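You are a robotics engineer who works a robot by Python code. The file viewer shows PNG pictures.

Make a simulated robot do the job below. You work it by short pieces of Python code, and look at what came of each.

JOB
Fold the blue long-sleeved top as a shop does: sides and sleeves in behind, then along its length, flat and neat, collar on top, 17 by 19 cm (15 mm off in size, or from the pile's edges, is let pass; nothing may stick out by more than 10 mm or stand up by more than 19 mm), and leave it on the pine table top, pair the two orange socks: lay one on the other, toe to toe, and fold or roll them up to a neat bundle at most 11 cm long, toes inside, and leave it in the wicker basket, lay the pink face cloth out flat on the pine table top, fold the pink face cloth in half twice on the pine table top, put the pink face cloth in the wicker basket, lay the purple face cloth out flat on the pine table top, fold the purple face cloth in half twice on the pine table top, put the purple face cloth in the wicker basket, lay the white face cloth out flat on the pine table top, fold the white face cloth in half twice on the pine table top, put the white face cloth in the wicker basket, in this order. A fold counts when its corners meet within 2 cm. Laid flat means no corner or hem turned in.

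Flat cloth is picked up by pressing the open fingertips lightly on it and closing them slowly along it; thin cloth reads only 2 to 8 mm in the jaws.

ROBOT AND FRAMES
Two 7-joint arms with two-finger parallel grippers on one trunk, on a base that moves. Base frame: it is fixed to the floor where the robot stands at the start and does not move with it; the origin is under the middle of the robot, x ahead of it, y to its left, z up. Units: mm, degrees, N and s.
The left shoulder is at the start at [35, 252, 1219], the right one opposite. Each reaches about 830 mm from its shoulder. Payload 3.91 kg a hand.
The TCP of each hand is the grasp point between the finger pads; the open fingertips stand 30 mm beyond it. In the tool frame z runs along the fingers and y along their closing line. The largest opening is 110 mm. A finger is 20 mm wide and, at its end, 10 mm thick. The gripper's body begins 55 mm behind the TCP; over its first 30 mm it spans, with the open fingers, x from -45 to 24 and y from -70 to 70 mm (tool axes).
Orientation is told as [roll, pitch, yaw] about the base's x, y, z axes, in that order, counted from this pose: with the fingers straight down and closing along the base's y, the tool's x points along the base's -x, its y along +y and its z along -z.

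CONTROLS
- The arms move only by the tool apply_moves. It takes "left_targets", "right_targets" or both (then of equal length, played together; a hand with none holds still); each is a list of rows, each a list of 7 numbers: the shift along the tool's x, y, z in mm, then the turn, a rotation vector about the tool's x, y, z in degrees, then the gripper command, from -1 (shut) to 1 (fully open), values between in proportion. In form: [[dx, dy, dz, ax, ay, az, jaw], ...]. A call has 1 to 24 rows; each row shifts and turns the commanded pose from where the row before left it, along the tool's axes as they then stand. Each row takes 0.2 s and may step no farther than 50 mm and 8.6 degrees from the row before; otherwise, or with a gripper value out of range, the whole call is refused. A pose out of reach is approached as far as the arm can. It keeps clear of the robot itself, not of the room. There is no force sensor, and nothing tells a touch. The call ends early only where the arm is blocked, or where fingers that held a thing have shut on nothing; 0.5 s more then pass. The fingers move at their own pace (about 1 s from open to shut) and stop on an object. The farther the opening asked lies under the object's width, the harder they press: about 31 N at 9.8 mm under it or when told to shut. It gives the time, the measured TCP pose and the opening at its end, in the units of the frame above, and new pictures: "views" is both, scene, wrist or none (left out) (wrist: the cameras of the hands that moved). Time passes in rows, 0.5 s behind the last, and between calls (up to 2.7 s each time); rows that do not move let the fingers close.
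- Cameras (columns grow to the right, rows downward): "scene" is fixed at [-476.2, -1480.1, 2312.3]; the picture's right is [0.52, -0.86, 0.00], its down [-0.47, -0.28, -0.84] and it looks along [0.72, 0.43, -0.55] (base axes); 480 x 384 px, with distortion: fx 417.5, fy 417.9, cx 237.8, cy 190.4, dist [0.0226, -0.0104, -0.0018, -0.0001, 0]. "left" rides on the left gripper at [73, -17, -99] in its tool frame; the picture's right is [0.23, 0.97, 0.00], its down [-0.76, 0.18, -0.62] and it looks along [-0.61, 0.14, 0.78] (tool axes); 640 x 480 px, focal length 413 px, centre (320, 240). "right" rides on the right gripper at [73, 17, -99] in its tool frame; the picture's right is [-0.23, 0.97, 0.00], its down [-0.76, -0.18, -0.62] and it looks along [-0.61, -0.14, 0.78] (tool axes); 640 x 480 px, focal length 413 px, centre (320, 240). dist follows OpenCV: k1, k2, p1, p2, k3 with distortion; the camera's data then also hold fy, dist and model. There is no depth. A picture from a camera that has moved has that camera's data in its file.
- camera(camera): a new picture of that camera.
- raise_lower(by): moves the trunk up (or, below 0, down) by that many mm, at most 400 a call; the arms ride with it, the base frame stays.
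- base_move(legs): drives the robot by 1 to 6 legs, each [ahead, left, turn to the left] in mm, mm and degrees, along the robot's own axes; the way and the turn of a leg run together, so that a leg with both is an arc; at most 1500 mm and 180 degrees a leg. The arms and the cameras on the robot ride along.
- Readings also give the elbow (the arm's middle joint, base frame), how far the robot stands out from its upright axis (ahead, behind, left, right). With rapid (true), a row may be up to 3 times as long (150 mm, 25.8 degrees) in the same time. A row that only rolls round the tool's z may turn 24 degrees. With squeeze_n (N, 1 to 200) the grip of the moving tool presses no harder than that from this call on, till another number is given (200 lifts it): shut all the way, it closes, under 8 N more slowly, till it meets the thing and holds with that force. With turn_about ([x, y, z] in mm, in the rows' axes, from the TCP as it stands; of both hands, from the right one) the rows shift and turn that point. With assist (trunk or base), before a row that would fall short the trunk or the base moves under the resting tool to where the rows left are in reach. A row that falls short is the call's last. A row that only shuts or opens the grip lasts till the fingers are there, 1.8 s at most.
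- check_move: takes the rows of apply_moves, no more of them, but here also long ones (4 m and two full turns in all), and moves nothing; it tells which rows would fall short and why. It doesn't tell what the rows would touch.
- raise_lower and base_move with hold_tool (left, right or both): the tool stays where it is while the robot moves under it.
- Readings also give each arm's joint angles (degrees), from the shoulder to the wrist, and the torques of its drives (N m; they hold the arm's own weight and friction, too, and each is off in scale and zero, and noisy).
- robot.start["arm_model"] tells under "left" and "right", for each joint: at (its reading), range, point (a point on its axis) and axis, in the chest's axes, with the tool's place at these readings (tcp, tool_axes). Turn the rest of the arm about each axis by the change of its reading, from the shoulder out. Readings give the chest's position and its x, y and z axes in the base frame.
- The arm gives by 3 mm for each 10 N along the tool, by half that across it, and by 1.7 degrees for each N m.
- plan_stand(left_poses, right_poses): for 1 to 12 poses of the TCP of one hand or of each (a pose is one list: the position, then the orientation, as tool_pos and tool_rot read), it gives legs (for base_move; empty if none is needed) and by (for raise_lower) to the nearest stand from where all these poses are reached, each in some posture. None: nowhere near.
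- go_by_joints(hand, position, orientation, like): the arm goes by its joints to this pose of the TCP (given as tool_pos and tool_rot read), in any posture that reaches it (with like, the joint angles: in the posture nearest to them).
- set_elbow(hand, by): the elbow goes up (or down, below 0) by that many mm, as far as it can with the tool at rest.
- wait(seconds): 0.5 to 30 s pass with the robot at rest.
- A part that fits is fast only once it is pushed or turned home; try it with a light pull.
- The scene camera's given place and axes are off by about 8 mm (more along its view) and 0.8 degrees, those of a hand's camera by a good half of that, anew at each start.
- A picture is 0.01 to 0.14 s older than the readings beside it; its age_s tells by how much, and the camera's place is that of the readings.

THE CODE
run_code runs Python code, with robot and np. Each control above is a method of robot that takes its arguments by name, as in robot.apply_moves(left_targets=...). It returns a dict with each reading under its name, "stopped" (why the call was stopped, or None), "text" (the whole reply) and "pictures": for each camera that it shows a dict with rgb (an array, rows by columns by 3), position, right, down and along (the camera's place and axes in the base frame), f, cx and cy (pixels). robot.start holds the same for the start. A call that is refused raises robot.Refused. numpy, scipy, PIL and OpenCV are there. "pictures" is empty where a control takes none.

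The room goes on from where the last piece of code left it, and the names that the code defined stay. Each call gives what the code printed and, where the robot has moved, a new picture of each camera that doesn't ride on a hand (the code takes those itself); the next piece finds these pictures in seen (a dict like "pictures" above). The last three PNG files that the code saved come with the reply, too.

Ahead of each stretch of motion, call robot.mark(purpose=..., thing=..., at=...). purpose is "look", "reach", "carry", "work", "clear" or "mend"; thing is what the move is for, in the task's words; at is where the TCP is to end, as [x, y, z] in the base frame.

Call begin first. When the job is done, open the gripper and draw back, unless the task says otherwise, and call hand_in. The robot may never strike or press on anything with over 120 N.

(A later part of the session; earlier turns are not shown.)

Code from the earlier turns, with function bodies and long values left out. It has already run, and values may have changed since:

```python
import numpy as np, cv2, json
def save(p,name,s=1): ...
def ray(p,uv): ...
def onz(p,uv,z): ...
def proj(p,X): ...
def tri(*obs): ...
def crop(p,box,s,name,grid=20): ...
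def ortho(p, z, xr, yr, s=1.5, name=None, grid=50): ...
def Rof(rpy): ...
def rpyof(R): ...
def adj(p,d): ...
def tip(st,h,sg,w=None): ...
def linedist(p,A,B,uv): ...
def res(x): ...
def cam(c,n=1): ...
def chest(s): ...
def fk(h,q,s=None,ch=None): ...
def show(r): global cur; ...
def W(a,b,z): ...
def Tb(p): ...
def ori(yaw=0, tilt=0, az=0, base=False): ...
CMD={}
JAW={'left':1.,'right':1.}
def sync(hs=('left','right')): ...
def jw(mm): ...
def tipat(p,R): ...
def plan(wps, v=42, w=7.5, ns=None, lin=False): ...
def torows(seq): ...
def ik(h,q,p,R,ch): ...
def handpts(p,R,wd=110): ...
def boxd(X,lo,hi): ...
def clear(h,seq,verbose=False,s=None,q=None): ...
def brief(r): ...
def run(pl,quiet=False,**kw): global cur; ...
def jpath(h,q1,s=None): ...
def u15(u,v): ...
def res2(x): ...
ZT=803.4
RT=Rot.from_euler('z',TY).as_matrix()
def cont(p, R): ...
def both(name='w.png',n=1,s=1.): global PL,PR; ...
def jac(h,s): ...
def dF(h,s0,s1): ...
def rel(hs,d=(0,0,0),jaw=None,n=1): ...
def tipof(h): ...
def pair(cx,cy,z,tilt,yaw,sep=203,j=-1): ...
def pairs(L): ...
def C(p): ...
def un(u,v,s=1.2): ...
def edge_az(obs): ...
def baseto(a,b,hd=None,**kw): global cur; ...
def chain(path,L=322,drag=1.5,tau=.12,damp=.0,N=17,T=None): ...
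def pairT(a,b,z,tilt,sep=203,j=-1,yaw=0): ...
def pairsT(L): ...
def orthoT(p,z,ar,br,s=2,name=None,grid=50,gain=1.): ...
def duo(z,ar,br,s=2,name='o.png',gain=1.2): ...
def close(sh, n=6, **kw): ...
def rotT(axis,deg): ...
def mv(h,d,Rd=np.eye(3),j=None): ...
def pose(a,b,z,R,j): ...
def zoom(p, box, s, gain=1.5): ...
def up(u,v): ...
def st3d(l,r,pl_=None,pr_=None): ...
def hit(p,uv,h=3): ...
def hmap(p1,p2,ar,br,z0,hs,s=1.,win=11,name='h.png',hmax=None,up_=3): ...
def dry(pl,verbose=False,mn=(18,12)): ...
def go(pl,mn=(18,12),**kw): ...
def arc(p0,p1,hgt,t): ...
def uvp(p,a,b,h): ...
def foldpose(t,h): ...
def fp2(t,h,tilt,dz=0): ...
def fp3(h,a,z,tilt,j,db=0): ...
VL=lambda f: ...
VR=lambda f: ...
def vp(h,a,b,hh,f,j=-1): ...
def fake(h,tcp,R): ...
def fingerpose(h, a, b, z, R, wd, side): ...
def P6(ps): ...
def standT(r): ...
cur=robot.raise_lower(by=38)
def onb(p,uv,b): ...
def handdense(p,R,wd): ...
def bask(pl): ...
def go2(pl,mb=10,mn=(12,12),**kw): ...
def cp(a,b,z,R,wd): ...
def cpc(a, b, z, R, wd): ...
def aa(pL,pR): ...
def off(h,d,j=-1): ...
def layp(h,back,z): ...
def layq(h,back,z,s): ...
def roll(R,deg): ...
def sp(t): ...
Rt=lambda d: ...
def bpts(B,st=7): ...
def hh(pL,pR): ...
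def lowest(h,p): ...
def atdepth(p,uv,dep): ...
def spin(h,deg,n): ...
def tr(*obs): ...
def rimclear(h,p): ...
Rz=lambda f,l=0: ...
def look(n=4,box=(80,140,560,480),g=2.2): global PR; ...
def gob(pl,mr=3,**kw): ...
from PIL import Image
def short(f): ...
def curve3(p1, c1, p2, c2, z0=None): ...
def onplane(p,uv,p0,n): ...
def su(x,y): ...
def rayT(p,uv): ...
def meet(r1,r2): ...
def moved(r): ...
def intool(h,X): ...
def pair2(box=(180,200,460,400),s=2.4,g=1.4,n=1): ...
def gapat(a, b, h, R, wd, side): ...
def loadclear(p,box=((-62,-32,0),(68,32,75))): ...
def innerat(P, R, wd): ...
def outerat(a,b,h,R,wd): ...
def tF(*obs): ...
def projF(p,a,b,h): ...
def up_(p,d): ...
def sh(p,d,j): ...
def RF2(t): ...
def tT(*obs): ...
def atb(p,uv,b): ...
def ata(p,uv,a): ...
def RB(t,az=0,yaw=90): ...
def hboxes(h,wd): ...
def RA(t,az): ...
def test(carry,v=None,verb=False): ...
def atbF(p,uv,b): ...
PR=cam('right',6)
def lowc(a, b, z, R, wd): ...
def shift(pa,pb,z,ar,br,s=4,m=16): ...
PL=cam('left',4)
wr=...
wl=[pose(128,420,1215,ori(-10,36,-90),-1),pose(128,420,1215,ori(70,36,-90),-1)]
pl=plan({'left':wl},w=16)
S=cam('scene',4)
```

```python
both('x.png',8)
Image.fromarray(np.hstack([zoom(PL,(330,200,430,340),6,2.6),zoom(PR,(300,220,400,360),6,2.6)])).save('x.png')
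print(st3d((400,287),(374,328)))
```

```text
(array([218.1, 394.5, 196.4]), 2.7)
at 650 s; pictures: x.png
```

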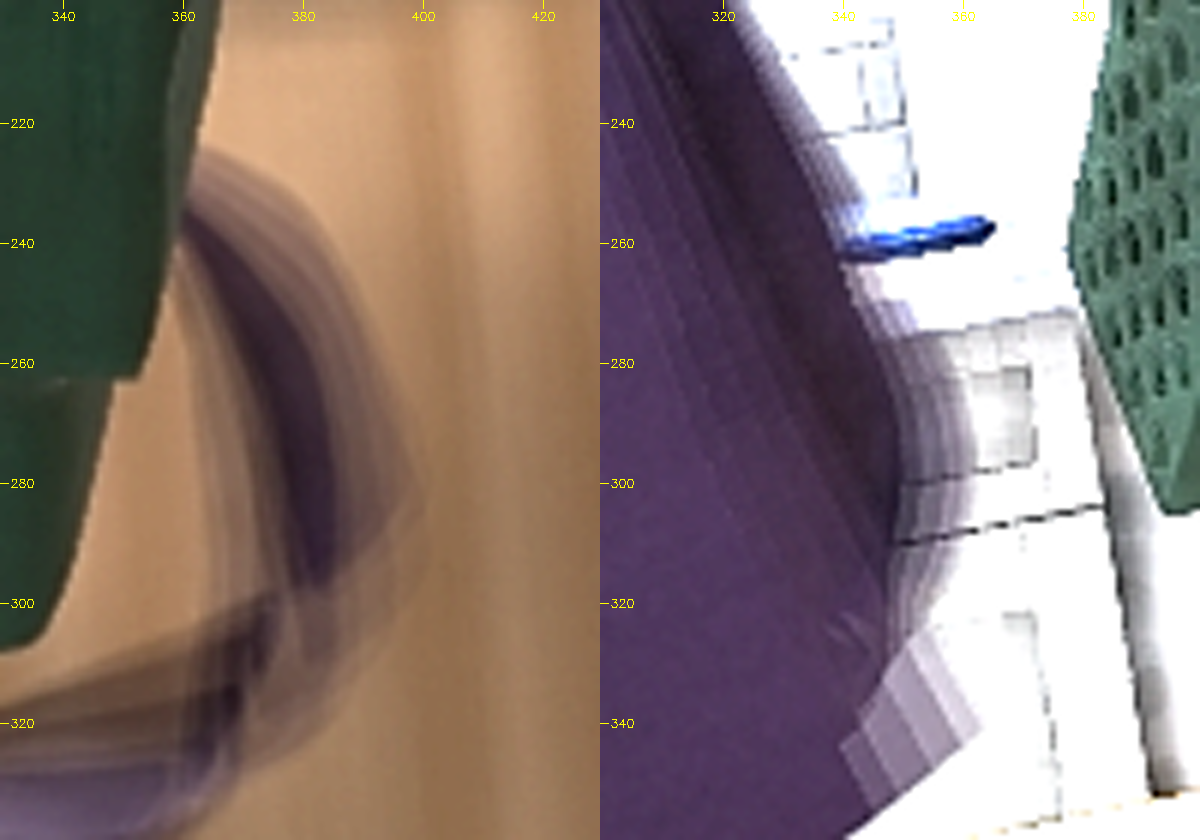

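```python
def steady(c='right',box=(250,200,420,460),n=40,thr=2.0):
    prev=None;k=0
    for i in range(n):
        p=cam(c);g=cv2.GaussianBlur(p['rgb'][::-1,::-1][box[1]:box[3],box[0]:box[2]].astype(np.float32).mean(2),(0,0),1.5)
        if prev is not None:
            d=float((np.abs(g-prev)>20).mean()*100);k=k+1 if d<thr/10 else 0
            if k>=3: break
        prev=g
    print('pics',i+1,'d',round(d,2))
steady()
both('x.png',3)
Image.fromarray(np.hstack([zoom(PL,(240,200,430,370),5,2.6),zoom(PR,(210,200,400,370),5,2.6)])).save('x.png')
```

```text
pics 4 d 0.0
at 653 s; pictures: x.png
```

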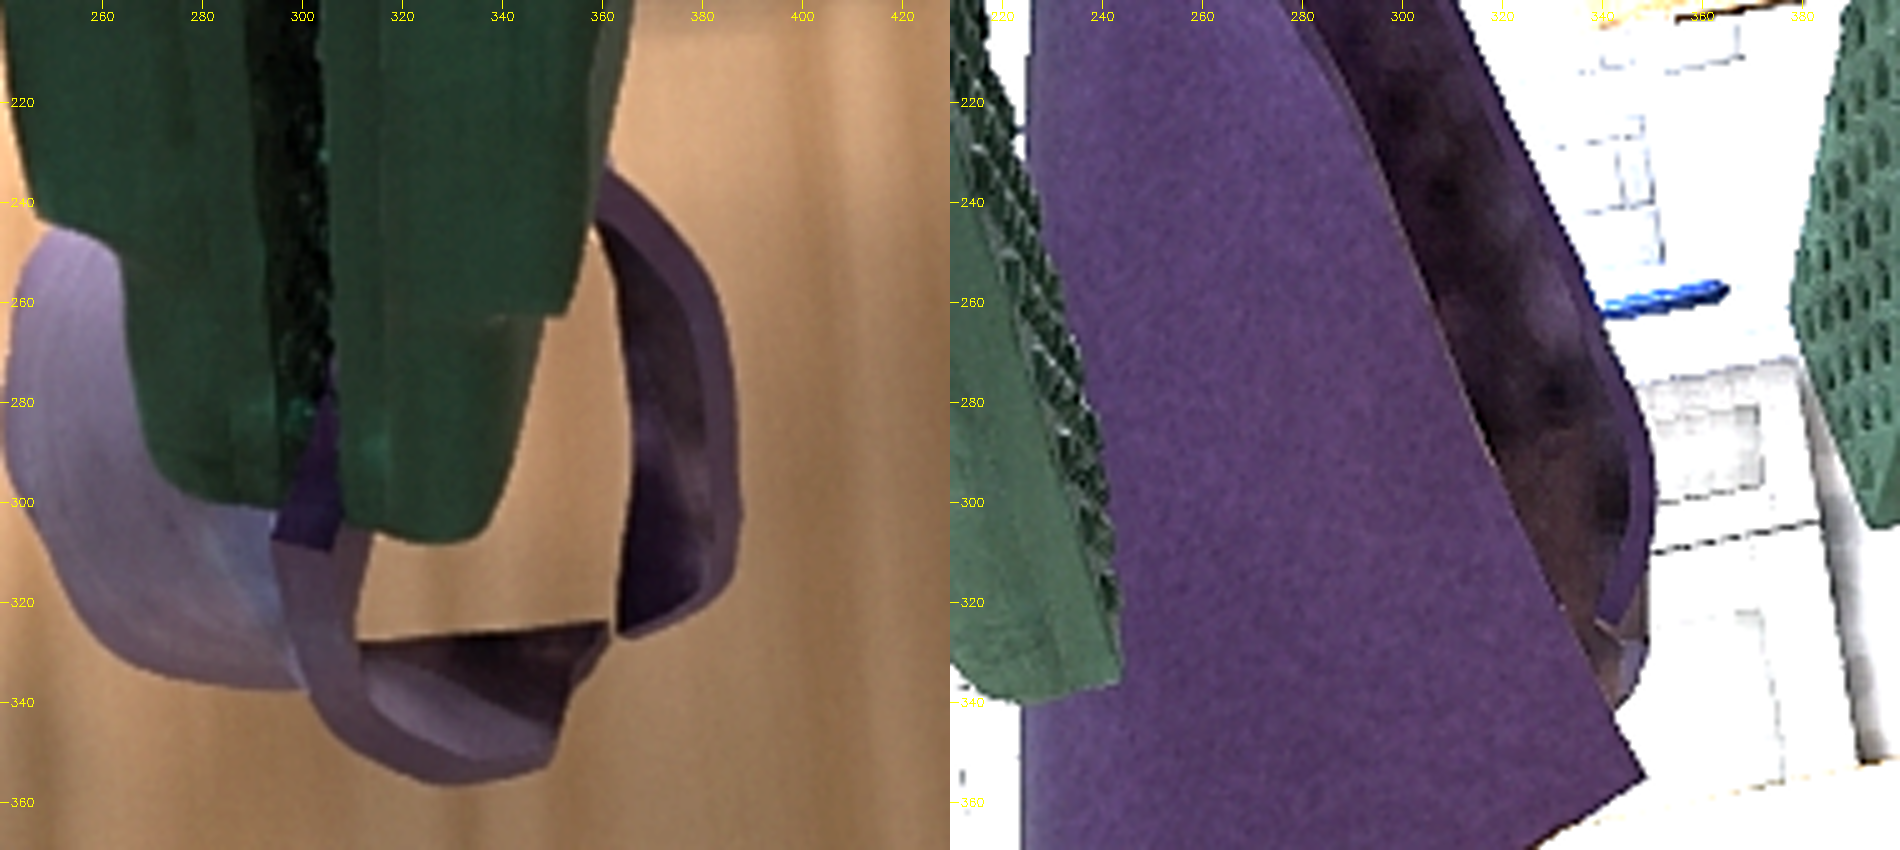

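```python
print('C4',st3d((360.5,326),(349,355)))
print('C2',st3d((364,326),(340,325)), st3d((386,312),(349,297)))
print(Tb(C(PL)['position']),Tb(C(PR)['position']))
Image.fromarray(zoom(PR,(200,140,420,480),3,2.8)).save('z1.png')
```

```text
C4 (array([184.1, 361.9, 188.3]), 1.2)
C2 (array([182.5, 365.9, 211.4]), 0.4) (array([196.8, 378.5, 229.2]), 1.2)
[ 120.45  428.96 1364.35] [ 136.37   55.25 1096.01]
at 653 s; pictures: z1.png
```

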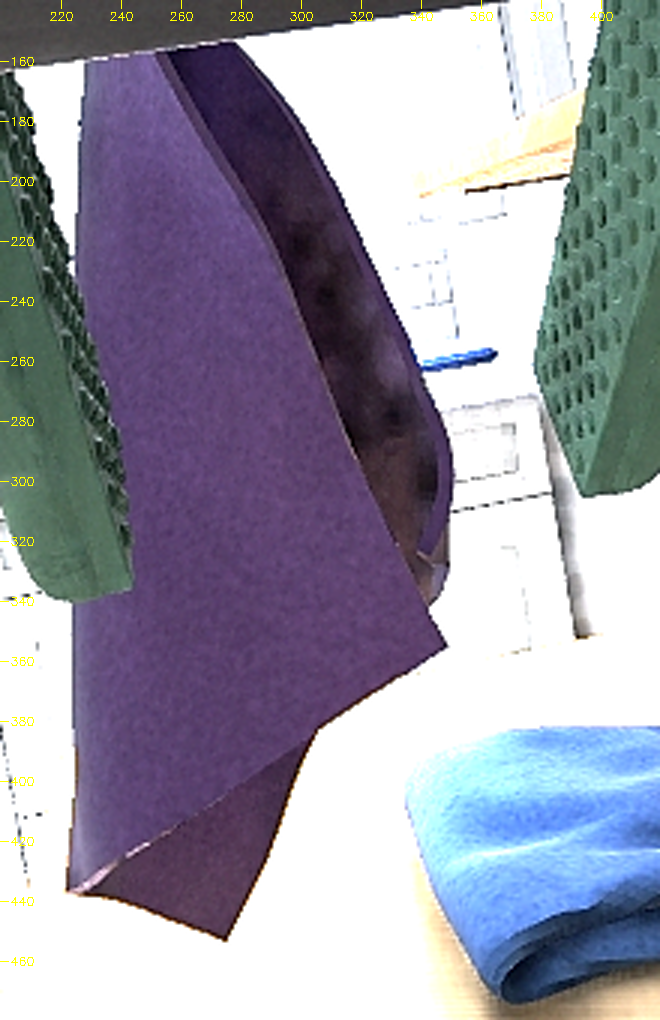

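```python
Rl=rotT((0,0,1),-57)@CMD['left'][1]
wl=[pose(130,425,1213,rotT((0,0,1),-28)@CMD['left'][1],-1),pose(132,430,1212,Rl,-1)]
RG=ori(124,80,124)
wr=[pose(160,235,1030,ori(106,66,106),jw(42)),pose(165,280,1002,RG,jw(36))]
pl=plan({'left':wl,'right':wr},w=5)
robot.mark(purpose='reach',thing='purple face cloth',at=pose(106,366,990,RG,-1)[0].tolist())
go(pl,mn=(12,12))
steady(box=(200,150,450,400))
both('w.png',1,1.4)
```

```text
left min clear shelf/upper/table/wall [142. 125. 426. 311.] ikerr 0.0 q_end [121.  18. -97.  93. 147. -80.  83.] elb [ 443.   15. 1383.]
right min clear shelf/upper/table/wall [ 30. 325. 122. 265.] ikerr 0.0 q_end [ 53.  48. -60.  83. 142. -93. -99.] elb [ 446. -804. 1099.]
rows 12 room 30 arm-arm 250.0 237.0 at 12 | every row is in reach | OK
t 655.4 stopped None
  left tip(T) [ 132.7  430.9 1212.7] dev [0.6 1.  0.7] 0.3 w 2.4 elb(T) [ 130.  789. 1374.] q [119, 18, -95, 93, 145, -81, 85] tq [18.6, -0.2, 7.6, -1.7, 0.6, 0.2, 0.0]
  right tip(T) [ 165.4  280.1 1002. ] dev [ 0.4  0.1 -0. ] 0.3 w 37.5 elb(T) [  12.  -24. 1104.] q [54, 48, -62, 83, 143, -93, -100] tq [16.3, 6.3, 7.7, 3.2, 0.9, -0.2, -0.1]
pics 30 d 0.0
at 659 s; pictures: scene, w.png
```

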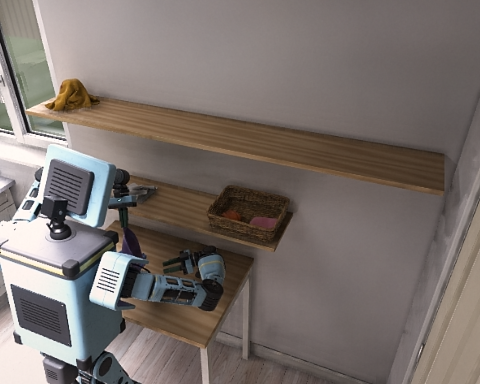

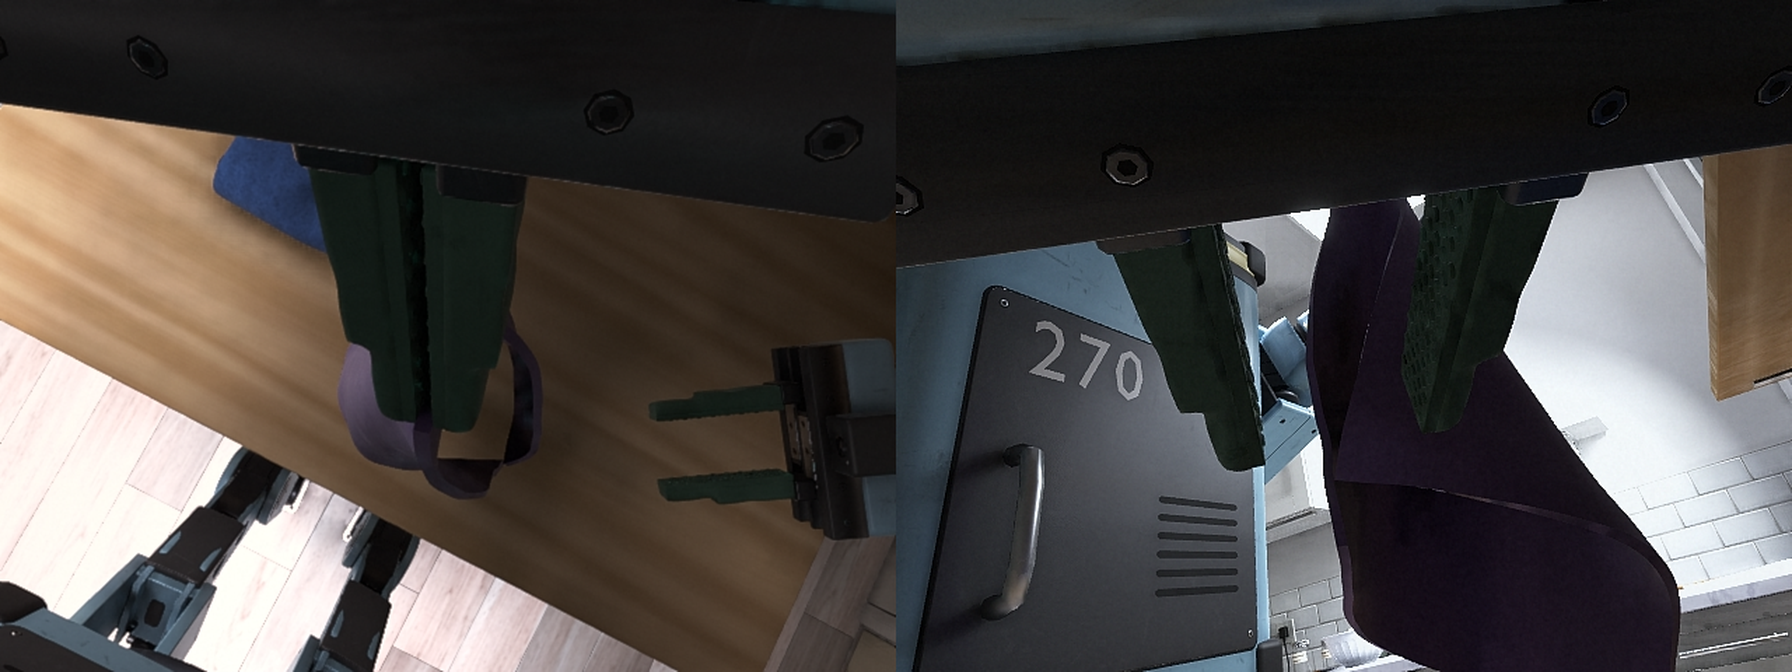

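```python
both('x.png',8)
Image.fromarray(np.hstack([zoom(PL,(300,270,400,370),8,2.8),zoom(PR,(270,320,370,420),8,5)])).save('x.png')
```

```text
at 659 s; pictures: x.png
```

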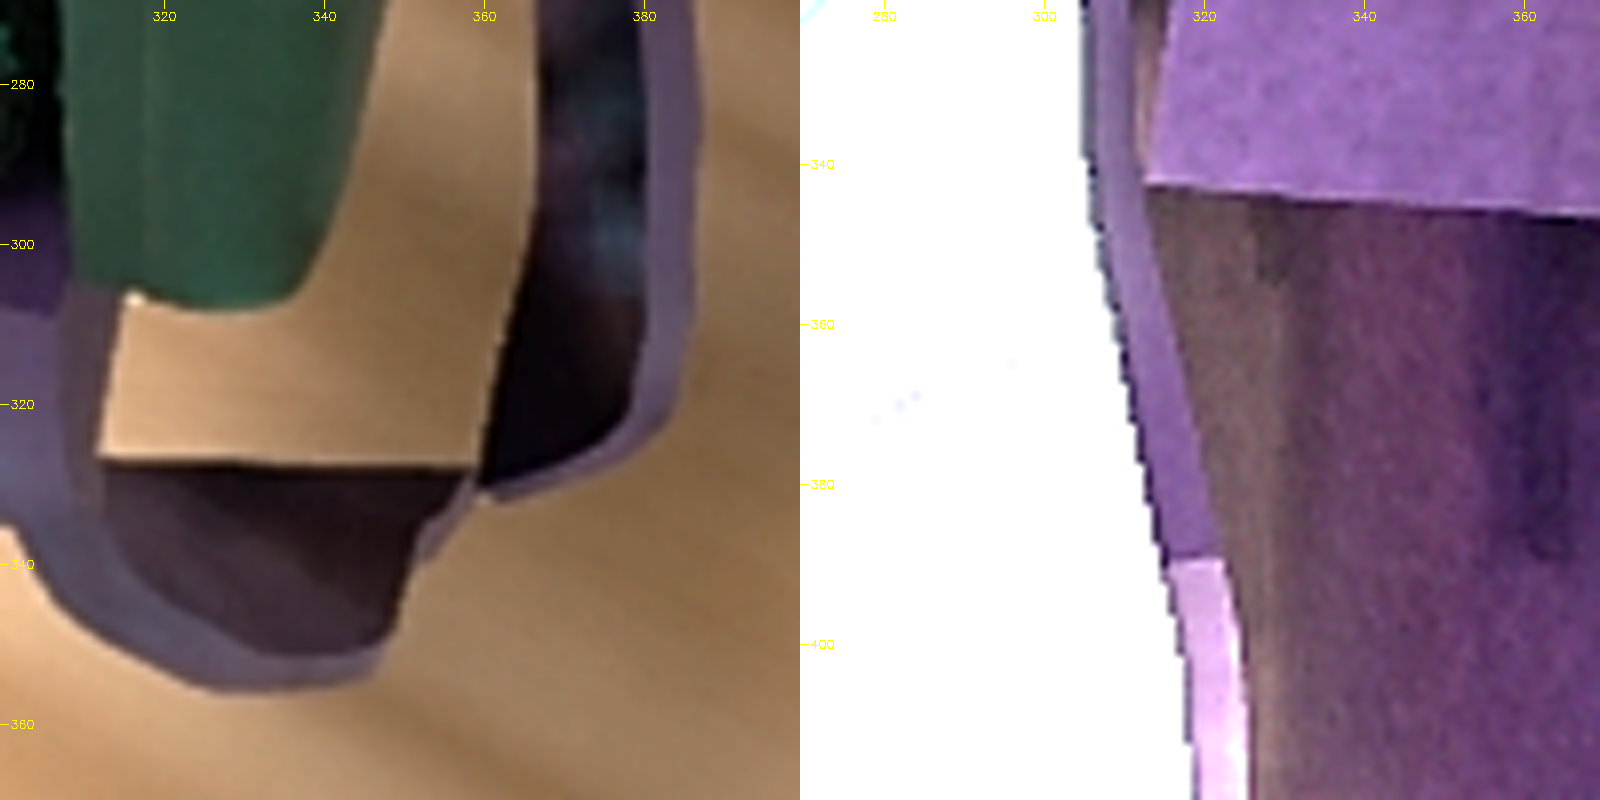

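```python
def X3(l,r):
    X,e=st3d(l,r);X=X+[0,0,ZT];return X,e
c4,e=X3((359,329.5),(319,389.5));c2,e2=X3((361,331.5),(312.5,342.5))
print(c4,e,intool('right',c4));print(c2,e2,intool('right',c2))
p=np.array(cur['right_tool_pos']);R=Rof(cur['right_tool_rot'])
for y in(18.7,-18.7): print((np.array([639,479])-proj(C(PL),[p+R@np.array([-10,y,30])])[0]).round(1))
Image.fromarray(zoom(PL,(440,270,540,370),8,2.8)).save('z1.png')
print((RT.T@R).round(2))
```

```text
[113.3 355.7 984.4] 2.6 [ 1.4  0.9 93.5]
[ 113.7  358.9 1010. ] 2.1 [-24.2  -1.4  91.4]
[469.2 339.3]
[463.7 296. ]
[[ 0.1  -0.83 -0.55]
 [-0.14 -0.56  0.82]
 [-0.98 -0.   -0.17]]
at 659 s; pictures: z1.png
```

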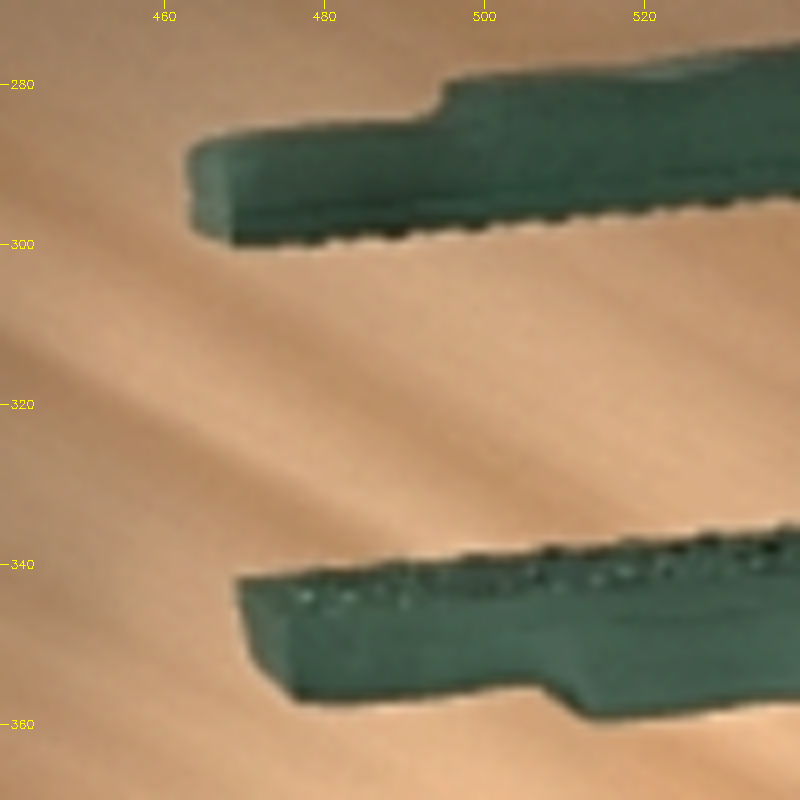

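```python
c4,e=X3((353,323.5),(319,389.5));print(c4,e,intool('right',c4))
PRo=PR
def mt(h,d,j=None):
    p,R=CMD[h];return (p+R@np.array(d,float),R,JAW[h] if j is None else j)
go(plan({'right':[mt('right',(-1,0.5,84),jw(30))]},v=22),mn=(12,12))
both('x.png',6)
Image.fromarray(np.hstack([zoom(PL,(300,260,440,400),5.5,2.8),zoom(PR,(240,220,400,380),4.8125,5)])).save('x.png')
```

```text
[113.1 361.5 984.6] 0.3 [ 0.3 -2.2 98.3]
right min clear shelf/upper/table/wall [ 44. 445. 109. 265.] ikerr 0.0 q_end [ 50.  47. -64.  96. 140. -80. -97.] elb [ 437. -801. 1086.]
rows 4 room 51 arm-arm 237.0 203.0 at 4 | every row is in reach | OK
t 660.0 stopped None
  left tip(T) [ 132.8  430.6 1212.4] dev [0.7 0.7 0.4] 0.4 w 2.4 elb(T) [ 130.  789. 1374.] q [119, 19, -95, 93, 145, -81, 85] tq [19.1, 0.6, 7.8, -1.4, 0.6, 0.1, 0.0]
  right tip(T) [117.3 348.2 987.6] dev [-0.8 -0.2 -0.8] 0.3 w 31.5 elb(T) [   1.  -18. 1086.] q [50, 47, -64, 96, 140, -80, -97] tq [15.1, 6.0, 7.2, 4.0, 0.9, -0.0, 0.0]
at 662 s; pictures: scene, x.png
```

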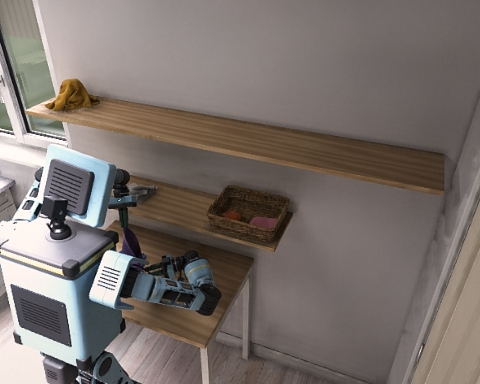

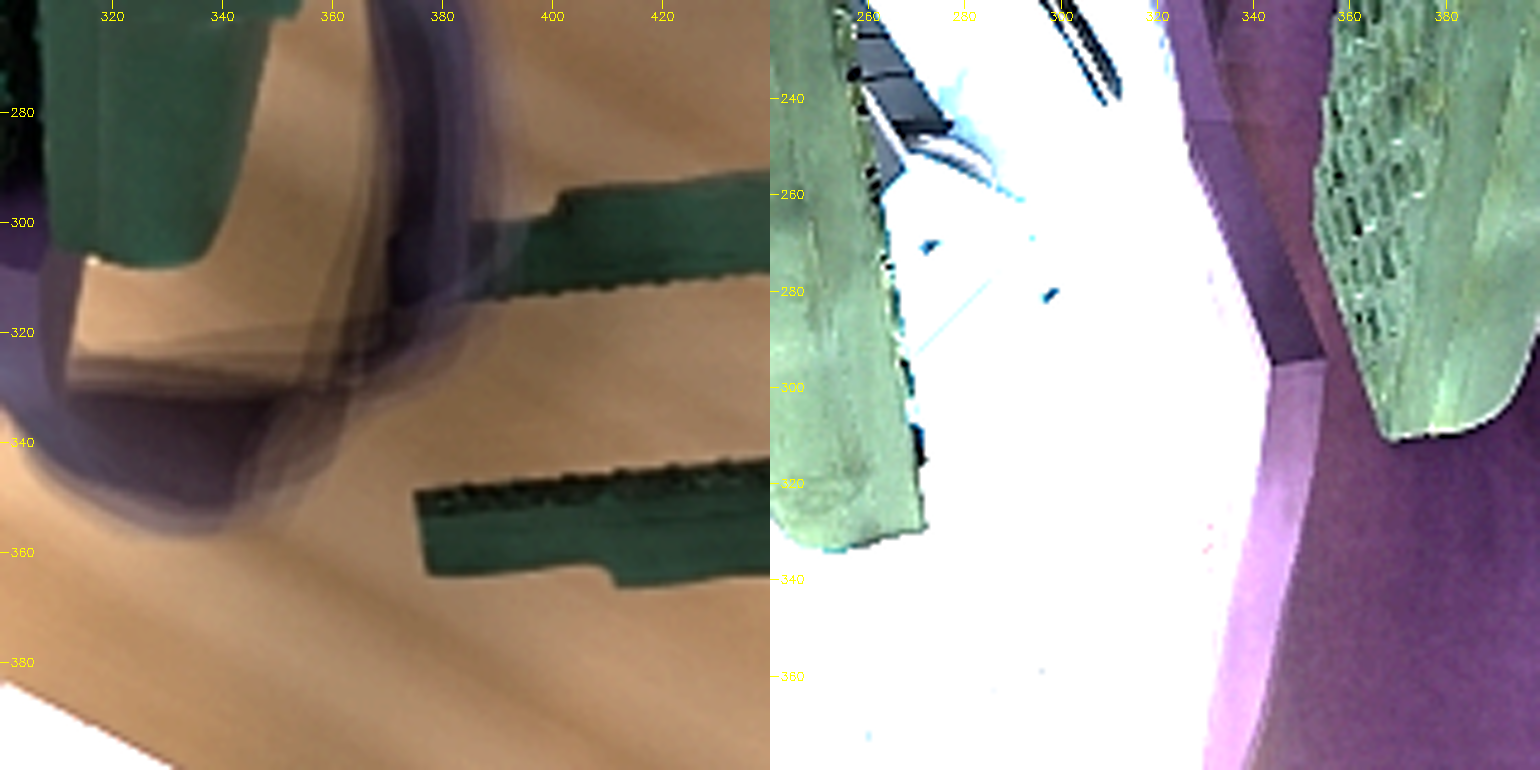

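```python
steady(box=(200,150,450,400))
both('x.png',6)
Image.fromarray(np.hstack([zoom(PL,(300,260,440,400),5.5,2.8),zoom(PR,(240,180,440,380),3.85,5)])).save('x.png')
```

```text
pics 4 d 0.0
at 664 s; pictures: x.png
```

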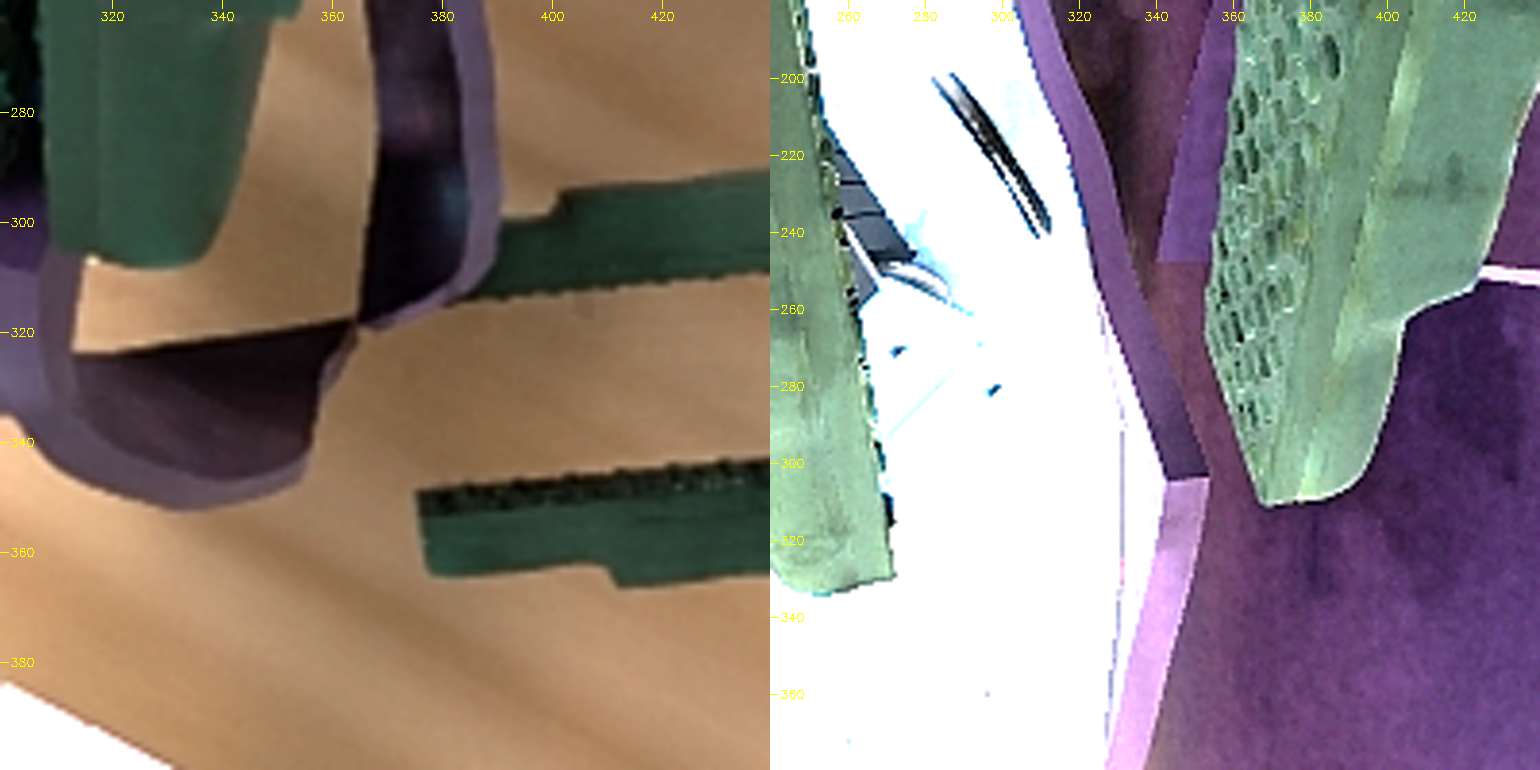

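```python
p=np.array(cur['right_tool_pos']);R=Rof(cur['right_tool_rot'])
print([(np.array([639,479])-proj(C(PL),[p+R@np.array([x,15.7,30])])[0]).round(1).tolist() for x in(-10,10)],'seen (376.5,353.5),(375,349)')
c4,e=X3((364.5-5,319-6),(348,304.5));print(c4,e,intool('right',c4))
c2,e=X3((366-5,319-6),(340,247.5));print(c2,e,intool('right',c2))
```

```text
[[371.1, 346.9], [370.5, 342.0]] seen (376.5,353.5),(375,349)
[124.5 360.9 984.9] 0.0 [  1.6 -13.1   6.9]
[ 125.8  365.  1009.7] 0.1 [-23.3 -16.5   5.2]
at 664 s; pictures: none, as the robot has not moved
```

```python
go(plan({'right':[mt('right',(0.5,-10,4),jw(30)),mt('right',(0.5,-12.5,27),jw(26))]},ns=[2,3]),mn=(12,12),quiet=True)
close({'right':(0,0,0)},3)
both('x.png',2)
Image.fromarray(np.hstack([zoom(PL,(300,260,440,400),5.5,2.8),zoom(PR,(240,180,440,380),3.85,4)])).save('x.png')
```

```text
right min clear shelf/upper/table/wall [ 75. 468. 103. 305.] ikerr 0.2 q_end [ 50.  44. -65.  96. 138. -76. -95.] elb [ 443. -787. 1077.]
rows 5 room 75 arm-arm 203.0 193.0 at 5 | every row is in reach | OK
t 667.1 stopped None
  left tip(T) [ 132.9  430.6 1212.3] dev [0.8 0.7 0.3] 0.4 w 2.4 elb(T) [ 130.  789. 1374.] q [119, 18, -95, 93, 145, -81, 85] tq [19.3, 0.3, 7.8, -1.5, 0.6, 0.1, 0.0]
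  right tip(T) [113.4 377.5 983.2] dev [-0.2  0.2 -0. ] 0.5 w 3.0 elb(T) [  11.   -6. 1080.] q [51, 44, -66, 96, 139, -76, -96] tq [15.1, 5.3, 7.2, 4.1, 0.9, -0.2, 0.0]
at 667 s; pictures: scene, x.png
```

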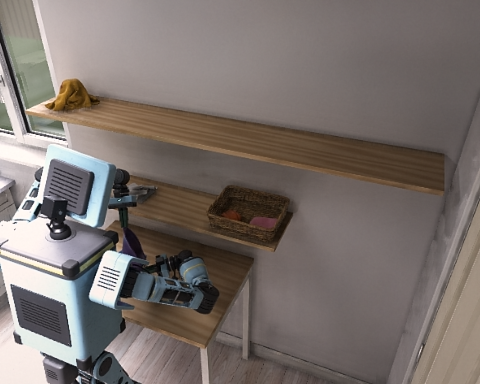

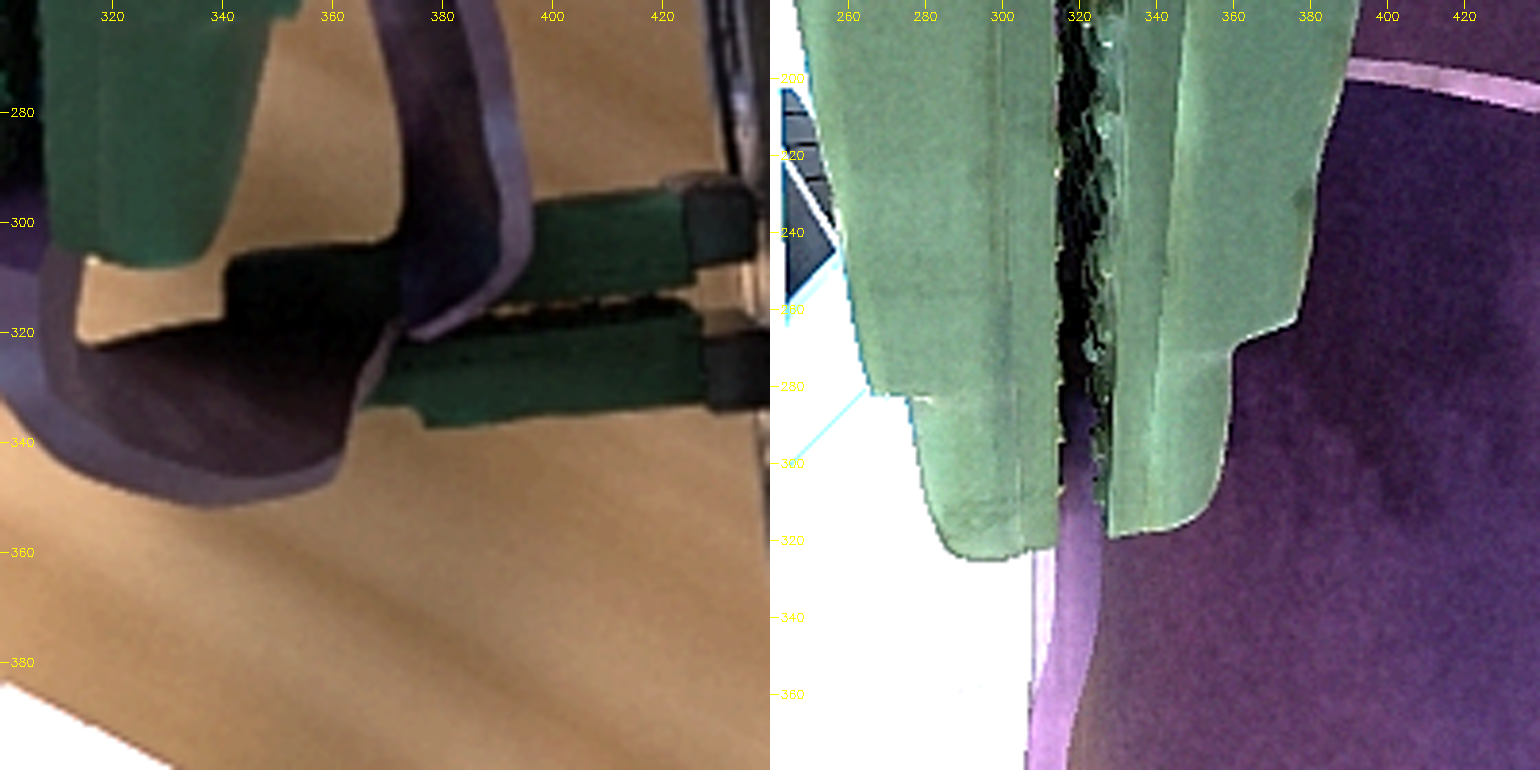

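```python
def spread_test(yl,verb=False):
    wl=[pose(120,420,1188,ori(15+(yl-15)*.35,40,-128),-1),pose(96,392,1130,ori(15+(yl-15)*.7,46,-112),-1),pose(72,367,1074,ori(yl,50,-102),-1)]
    wr=[pose(110,292,1040,ori(112,64,114),-1),pose(90,202,1074,ori(100,45,106),-1),pose(72,146,1072,ori(90,30,105),-1)]
    path=[(72,250),(106,234),(140,208),(174,170),(208,128),(245,84),(285,42),(318,16)]
    tl=[(50,-102),(49,-100),(48,-98),(47,-95),(46,-92),(45,-90),(43,-90),(42,-90)]
    tr_=[(30,105),(30,103),(30,100),(30,97),(31,93),(32,90),(33,90),(33,90)]
    ll=[pose(a,367,ZT+h,ori(yl,t,az),-1) for (a,h),(t,az) in zip(path,tl)]
    lr=[pose(a,146,ZT+h,ori(90,t,az),-1) for (a,h),(t,az) in zip(path,tr_)]
    pl=plan({'left':wl+ll,'right':wr+lr},v=30)
    print(max(np.linalg.norm((a[0]+30*a[1][:,2])-(b[0]+30*b[1][:,2])) for a,b in zip(pl['left'],pl['right'])).round(),min(hh(a,b) for a,b in zip(pl['left'],pl['right'])))
    dry(pl,mn=(12,12))
    if verb: clear('left',pl['left'][::2],True)
    return wl,wr,ll,lr
wl,wr,ll,lr=spread_test(75,True)
```

```text
235.0 172
left min clear shelf/upper/table/wall [ 47. 125.  38. 206.] ikerr 0.1 q_end [  76.    5. -108.   54.  127.  -35.   98.] elb [ 461.  -57. 1129.]
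right min clear shelf/upper/table/wall [ 39. 309.  61. 215.] ikerr 0.2 q_end [ 58.  46. -67.  61. 104. -68. -89.] elb [ 464. -789. 1108.]
rows 22 room 38 arm-arm 193.0 173.0 at 3 | every row is in reach | OK
[ 147.  440. 1236.] [144. 125. 427. 311.   0.] [119.  18. -95.  93. 145. -81.  85.] [ 130.  788. 1373.]
[ 140.  438. 1227.] [133. 144. 426. 325.   0.] [119.  22. -97. 100. 145. -71.  95.] [ 124.  810. 1373.]
[ 130.  434. 1208.] [120. 175. 406. 347.   0.] [ 120.   26. -100.  107.  143.  -59.  106.] [ 117.  829. 1373.]
[ 114.  421. 1174.] [112. 207. 368. 372.   0.] [ 120.   27. -105.  116.  140.  -43.  117.] [ 116.  836. 1369.]
[  92.  402. 1132.] [120. 199. 325. 403.   0.] [ 122.   23. -115.  123.  134.  -23.  131.] [ 118.  820. 1379.]
[  77.  389. 1080.] [143. 184. 274. 416.   0.] [ 125.   14. -128.  127.  131.   -1.  141.] [ 125.  772. 1394.]
[ 121.  389. 1050.] [107. 199. 244. 390.   0.] [ 119.   16. -128.  119.  128.   -5.  138.] [ 138.  778. 1359.]
[ 162.  389. 1010.] [ 82. 224. 204. 353.   0.] [ 111.   15. -127.  111.  126.   -8.  133.] [ 148.  777. 1318.]
[198. 389. 965.] [ 63. 256. 158. 321.   0.] [ 104.   15. -127.  101.  123.  -10.  129.] [ 154.  772. 1275.]
[235. 388. 921.] [ 51. 302. 113. 288.   0.] [  94.   14. -122.   90.  122.  -15.  122.] [ 153.  768. 1223.]
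[273. 388. 878.] [ 48. 352.  72. 250.   0.] [  85.   12. -115.   75.  124.  -24.  111.] [ 146.  753. 1172.]
[318. 387. 842.] [ 58. 396.  38. 206.   0.] [  76.    5. -108.   54.  127.  -35.   98.] [ 134.  714. 1129.]
left min clear shelf/upper/table/wall [ 48. 125.  38. 206.] ikerr 0.2 q_end [  76.    5. -108.   54.  127.  -35.   98.] elb [ 461.  -57. 1129.]
at 667 s; pictures: scene
```

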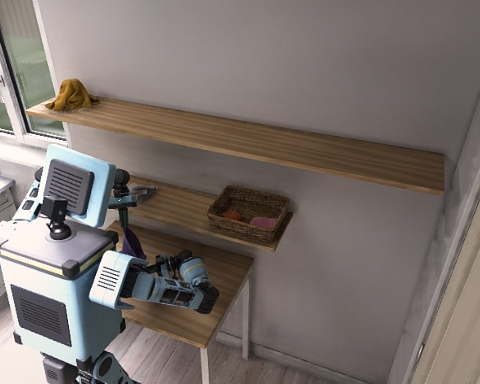

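```python
wl,wr,ll,lr=spread_test(84)
pl=plan({'left':wl,'right':wr},v=[24,24,18])
robot.mark(purpose='carry',thing='purple face cloth',at=lr[-1][0].tolist())
go(pl,mn=(12,12))
steady(box=(200,300,450,480),n=30)
both('w.png',1,1.4)
S=cam('scene',10);S0=dict(S);S['rgb']=np.clip(S['rgb']*1.8,0,255).astype(np.uint8);crop(S,(110,230,220,345),9,'s.png',10)
```

```text
235.0 172
left min clear shelf/upper/table/wall [ 46. 125.  44. 211.] ikerr 0.2 q_end [  77.    5. -110.   54.  130.  -34.  106.] elb [ 463.  -58. 1133.]
right min clear shelf/upper/table/wall [ 39. 309.  61. 215.] ikerr 0.2 q_end [ 58.  46. -67.  61. 104. -68. -89.] elb [ 464. -789. 1108.]
rows 22 room 39 arm-arm 193.0 173.0 at 3 | every row is in reach | OK
left min clear shelf/upper/table/wall [110. 125. 285. 311.] ikerr 0.0 q_end [ 127.   15. -127.  128.  137.   -2.  146.] elb [ 438.    4. 1402.]
right min clear shelf/upper/table/wall [ 60. 307. 103. 316.] ikerr 0.0 q_end [ 65.  93. -58. 131. 119. -78. -55.] elb [ 293. -931. 1268.]
rows 13 room 60 arm-arm 193.0 173.0 at 3 | every row is in reach | OK
t 670.5 stopped None
  left tip(T) [  73.6  366.6 1073.9] dev [ 1.4 -0.3 -0.1] 0.4 w 2.4 elb(T) [ 121.  778. 1401.] q [127, 16, -127, 128, 131, -2, 153] tq [16.4, 1.4, 6.1, -0.3, 0.1, 0.4, 0.1]
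  right tip(T) [  72.   145.  1071.9] dev [ 0.1 -1.  -0.1] 0.3 w 2.7 elb(T) [-159. -126. 1269.] q [62, 93, -55, 131, 120, -78, -56] tq [8.4, 8.1, 7.2, -0.2, 0.4, 0.0, 0.0]
pics 29 d 0.0
at 674 s; pictures: scene, w.png, s.png
```

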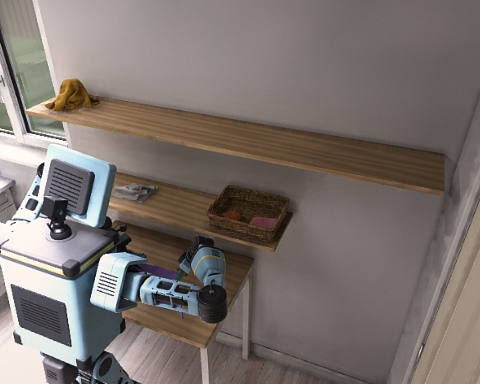

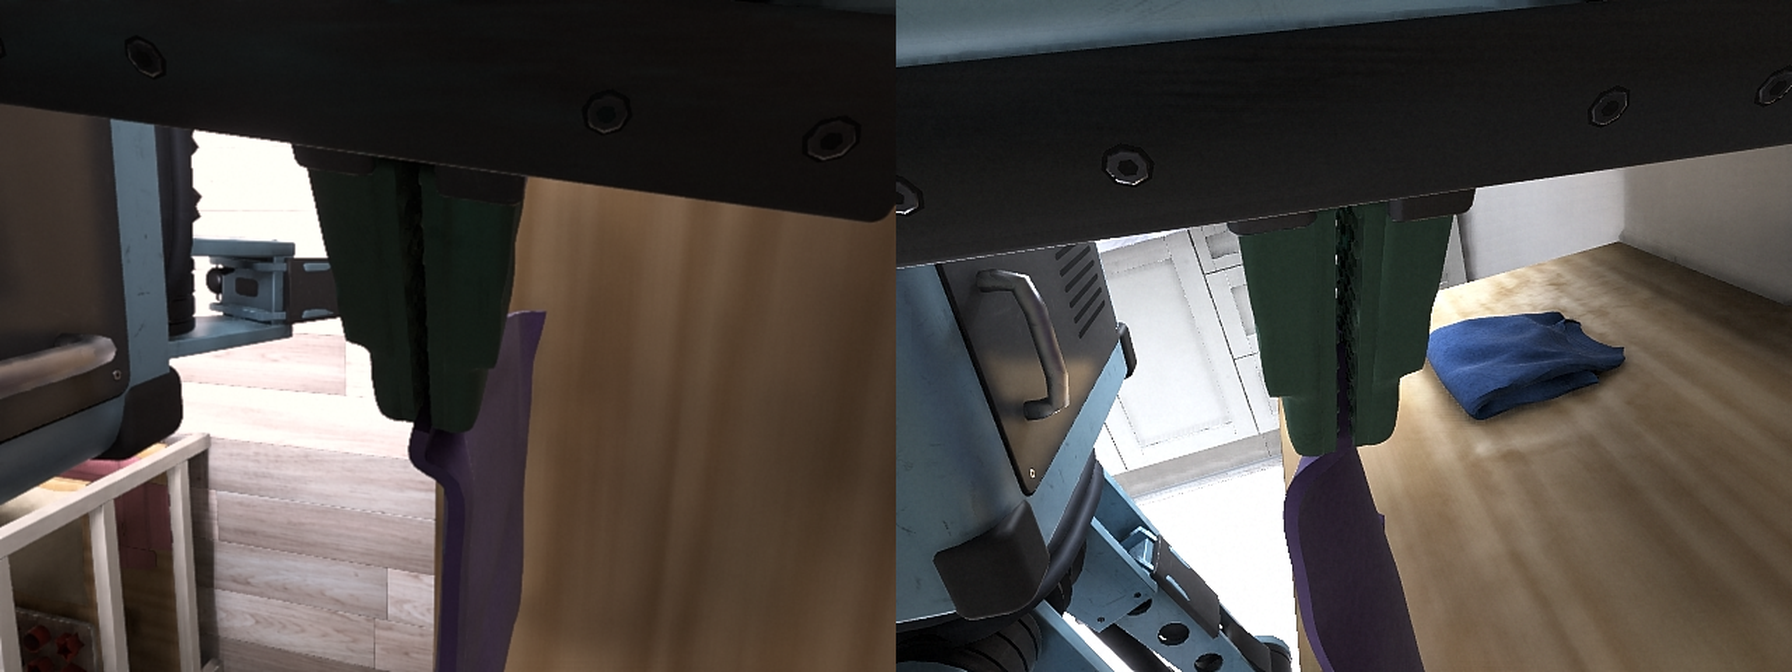

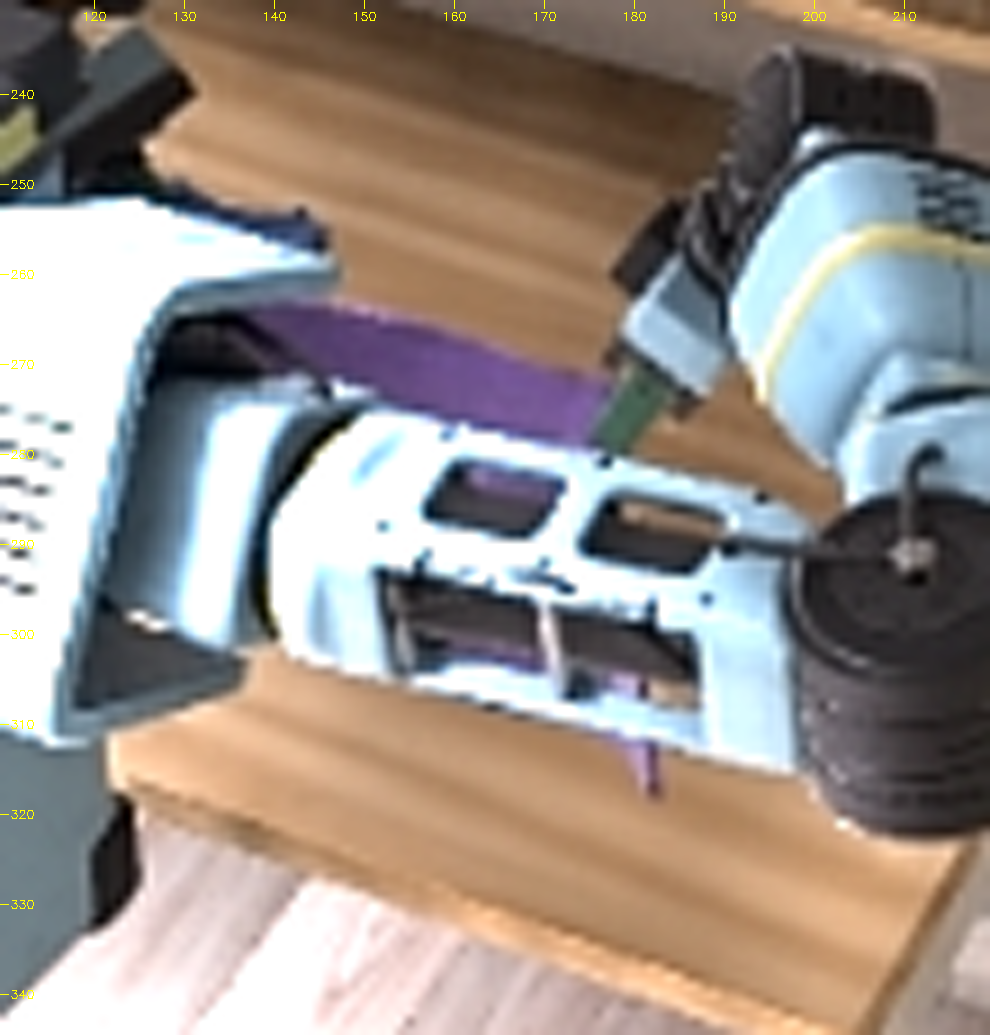

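```python
print(st3d((390,222),(348.6,368)))
q=C(S0);o=Tb(q['position']);v=(ray(q,[(182,318.3)])@RT)[0];print([(o+v*(z-o[2])/v[2]-[0,0,ZT]).round().tolist() for z in (ZT+10,ZT+25,ZT+40)])
print([hit(PL,[(372,425),(365,470)],h).tolist() for h in (20,30)])
```

```text
(array([ 85.4, 360.2,  44.3]), 0.8)
[[81.0, 151.0, 10.0], [70.0, 143.0, 25.0], [60.0, 136.0, 40.0]]
[[[73.3, 145.8], [67.8, 92.4]], [[74.3, 152.5], [68.9, 100.5]]]
at 674 s; pictures: none, as the robot has not moved
```

```python
path=[(72,243,253),(86,227,238),(126,219,230),(158,194,204),(190,158,166),(224,116,122),(260,74,78),(296,38,40)]
tl=[(50,-100),(50,-98),(49,-96),(48,-95),(47,-94),(46,-92),(45,-90),(43,-88)]
tr_=[(30,103),(30,101),(30,99),(30,97),(30,95),(31,93),(32,90),(33,88)]
ll=[pose(a,367,ZT+h,ori(85,t,az),-1) for (a,h,_),(t,az) in zip(path,tl)]
lr=[pose(a,146,ZT+h,ori(90,t,az),-1) for (a,_,h),(t,az) in zip(path,tr_)]
pl=plan({'left':ll,'right':lr},v=[18,20,26,28,28,28,28,24])
robot.mark(purpose='work',thing='purple face cloth',at=lr[-1][0].tolist())
go(pl,mn=(12,12))
both('w.png',4,1.4)
duo(ZT+4,(40,380),(90,430),2.3,gain=1.5)
```

```text
left min clear shelf/upper/table/wall [ 46. 179.  64. 235.] ikerr 0.0 q_end [  81.   10. -112.   68.  123.  -27.  117.] elb [ 465.  -28. 1153.]
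right min clear shelf/upper/table/wall [ 29. 307.  85. 238.] ikerr 0.2 q_end [ 55.  52. -63.  73. 102. -67. -83.] elb [ 441. -820. 1115.]
rows 14 room 29 arm-arm 204.0 204.0 at 0 | every row is in reach | OK
t 677.0 stopped None
  left tip(T) [298.3 367.2 842.4] dev [2.1 0.2 1. ] 0.4 w 2.4 elb(T) [ 144.  740. 1157.] q [82, 10, -113, 68, 126, -26, 116] tq [20.9, -1.1, 6.2, 1.1, 0.0, 0.3, 0.1]
  right tip(T) [297.5 146.5 843. ] dev [ 1.4  0.6 -0.4] 0.3 w 2.7 elb(T) [   5.  -37. 1119.] q [57, 52, -65, 73, 103, -66, -84] tq [16.3, 9.0, 7.8, 1.7, 0.3, 0.0, -0.0]
at 677 s; pictures: scene, w.png, o.png
```

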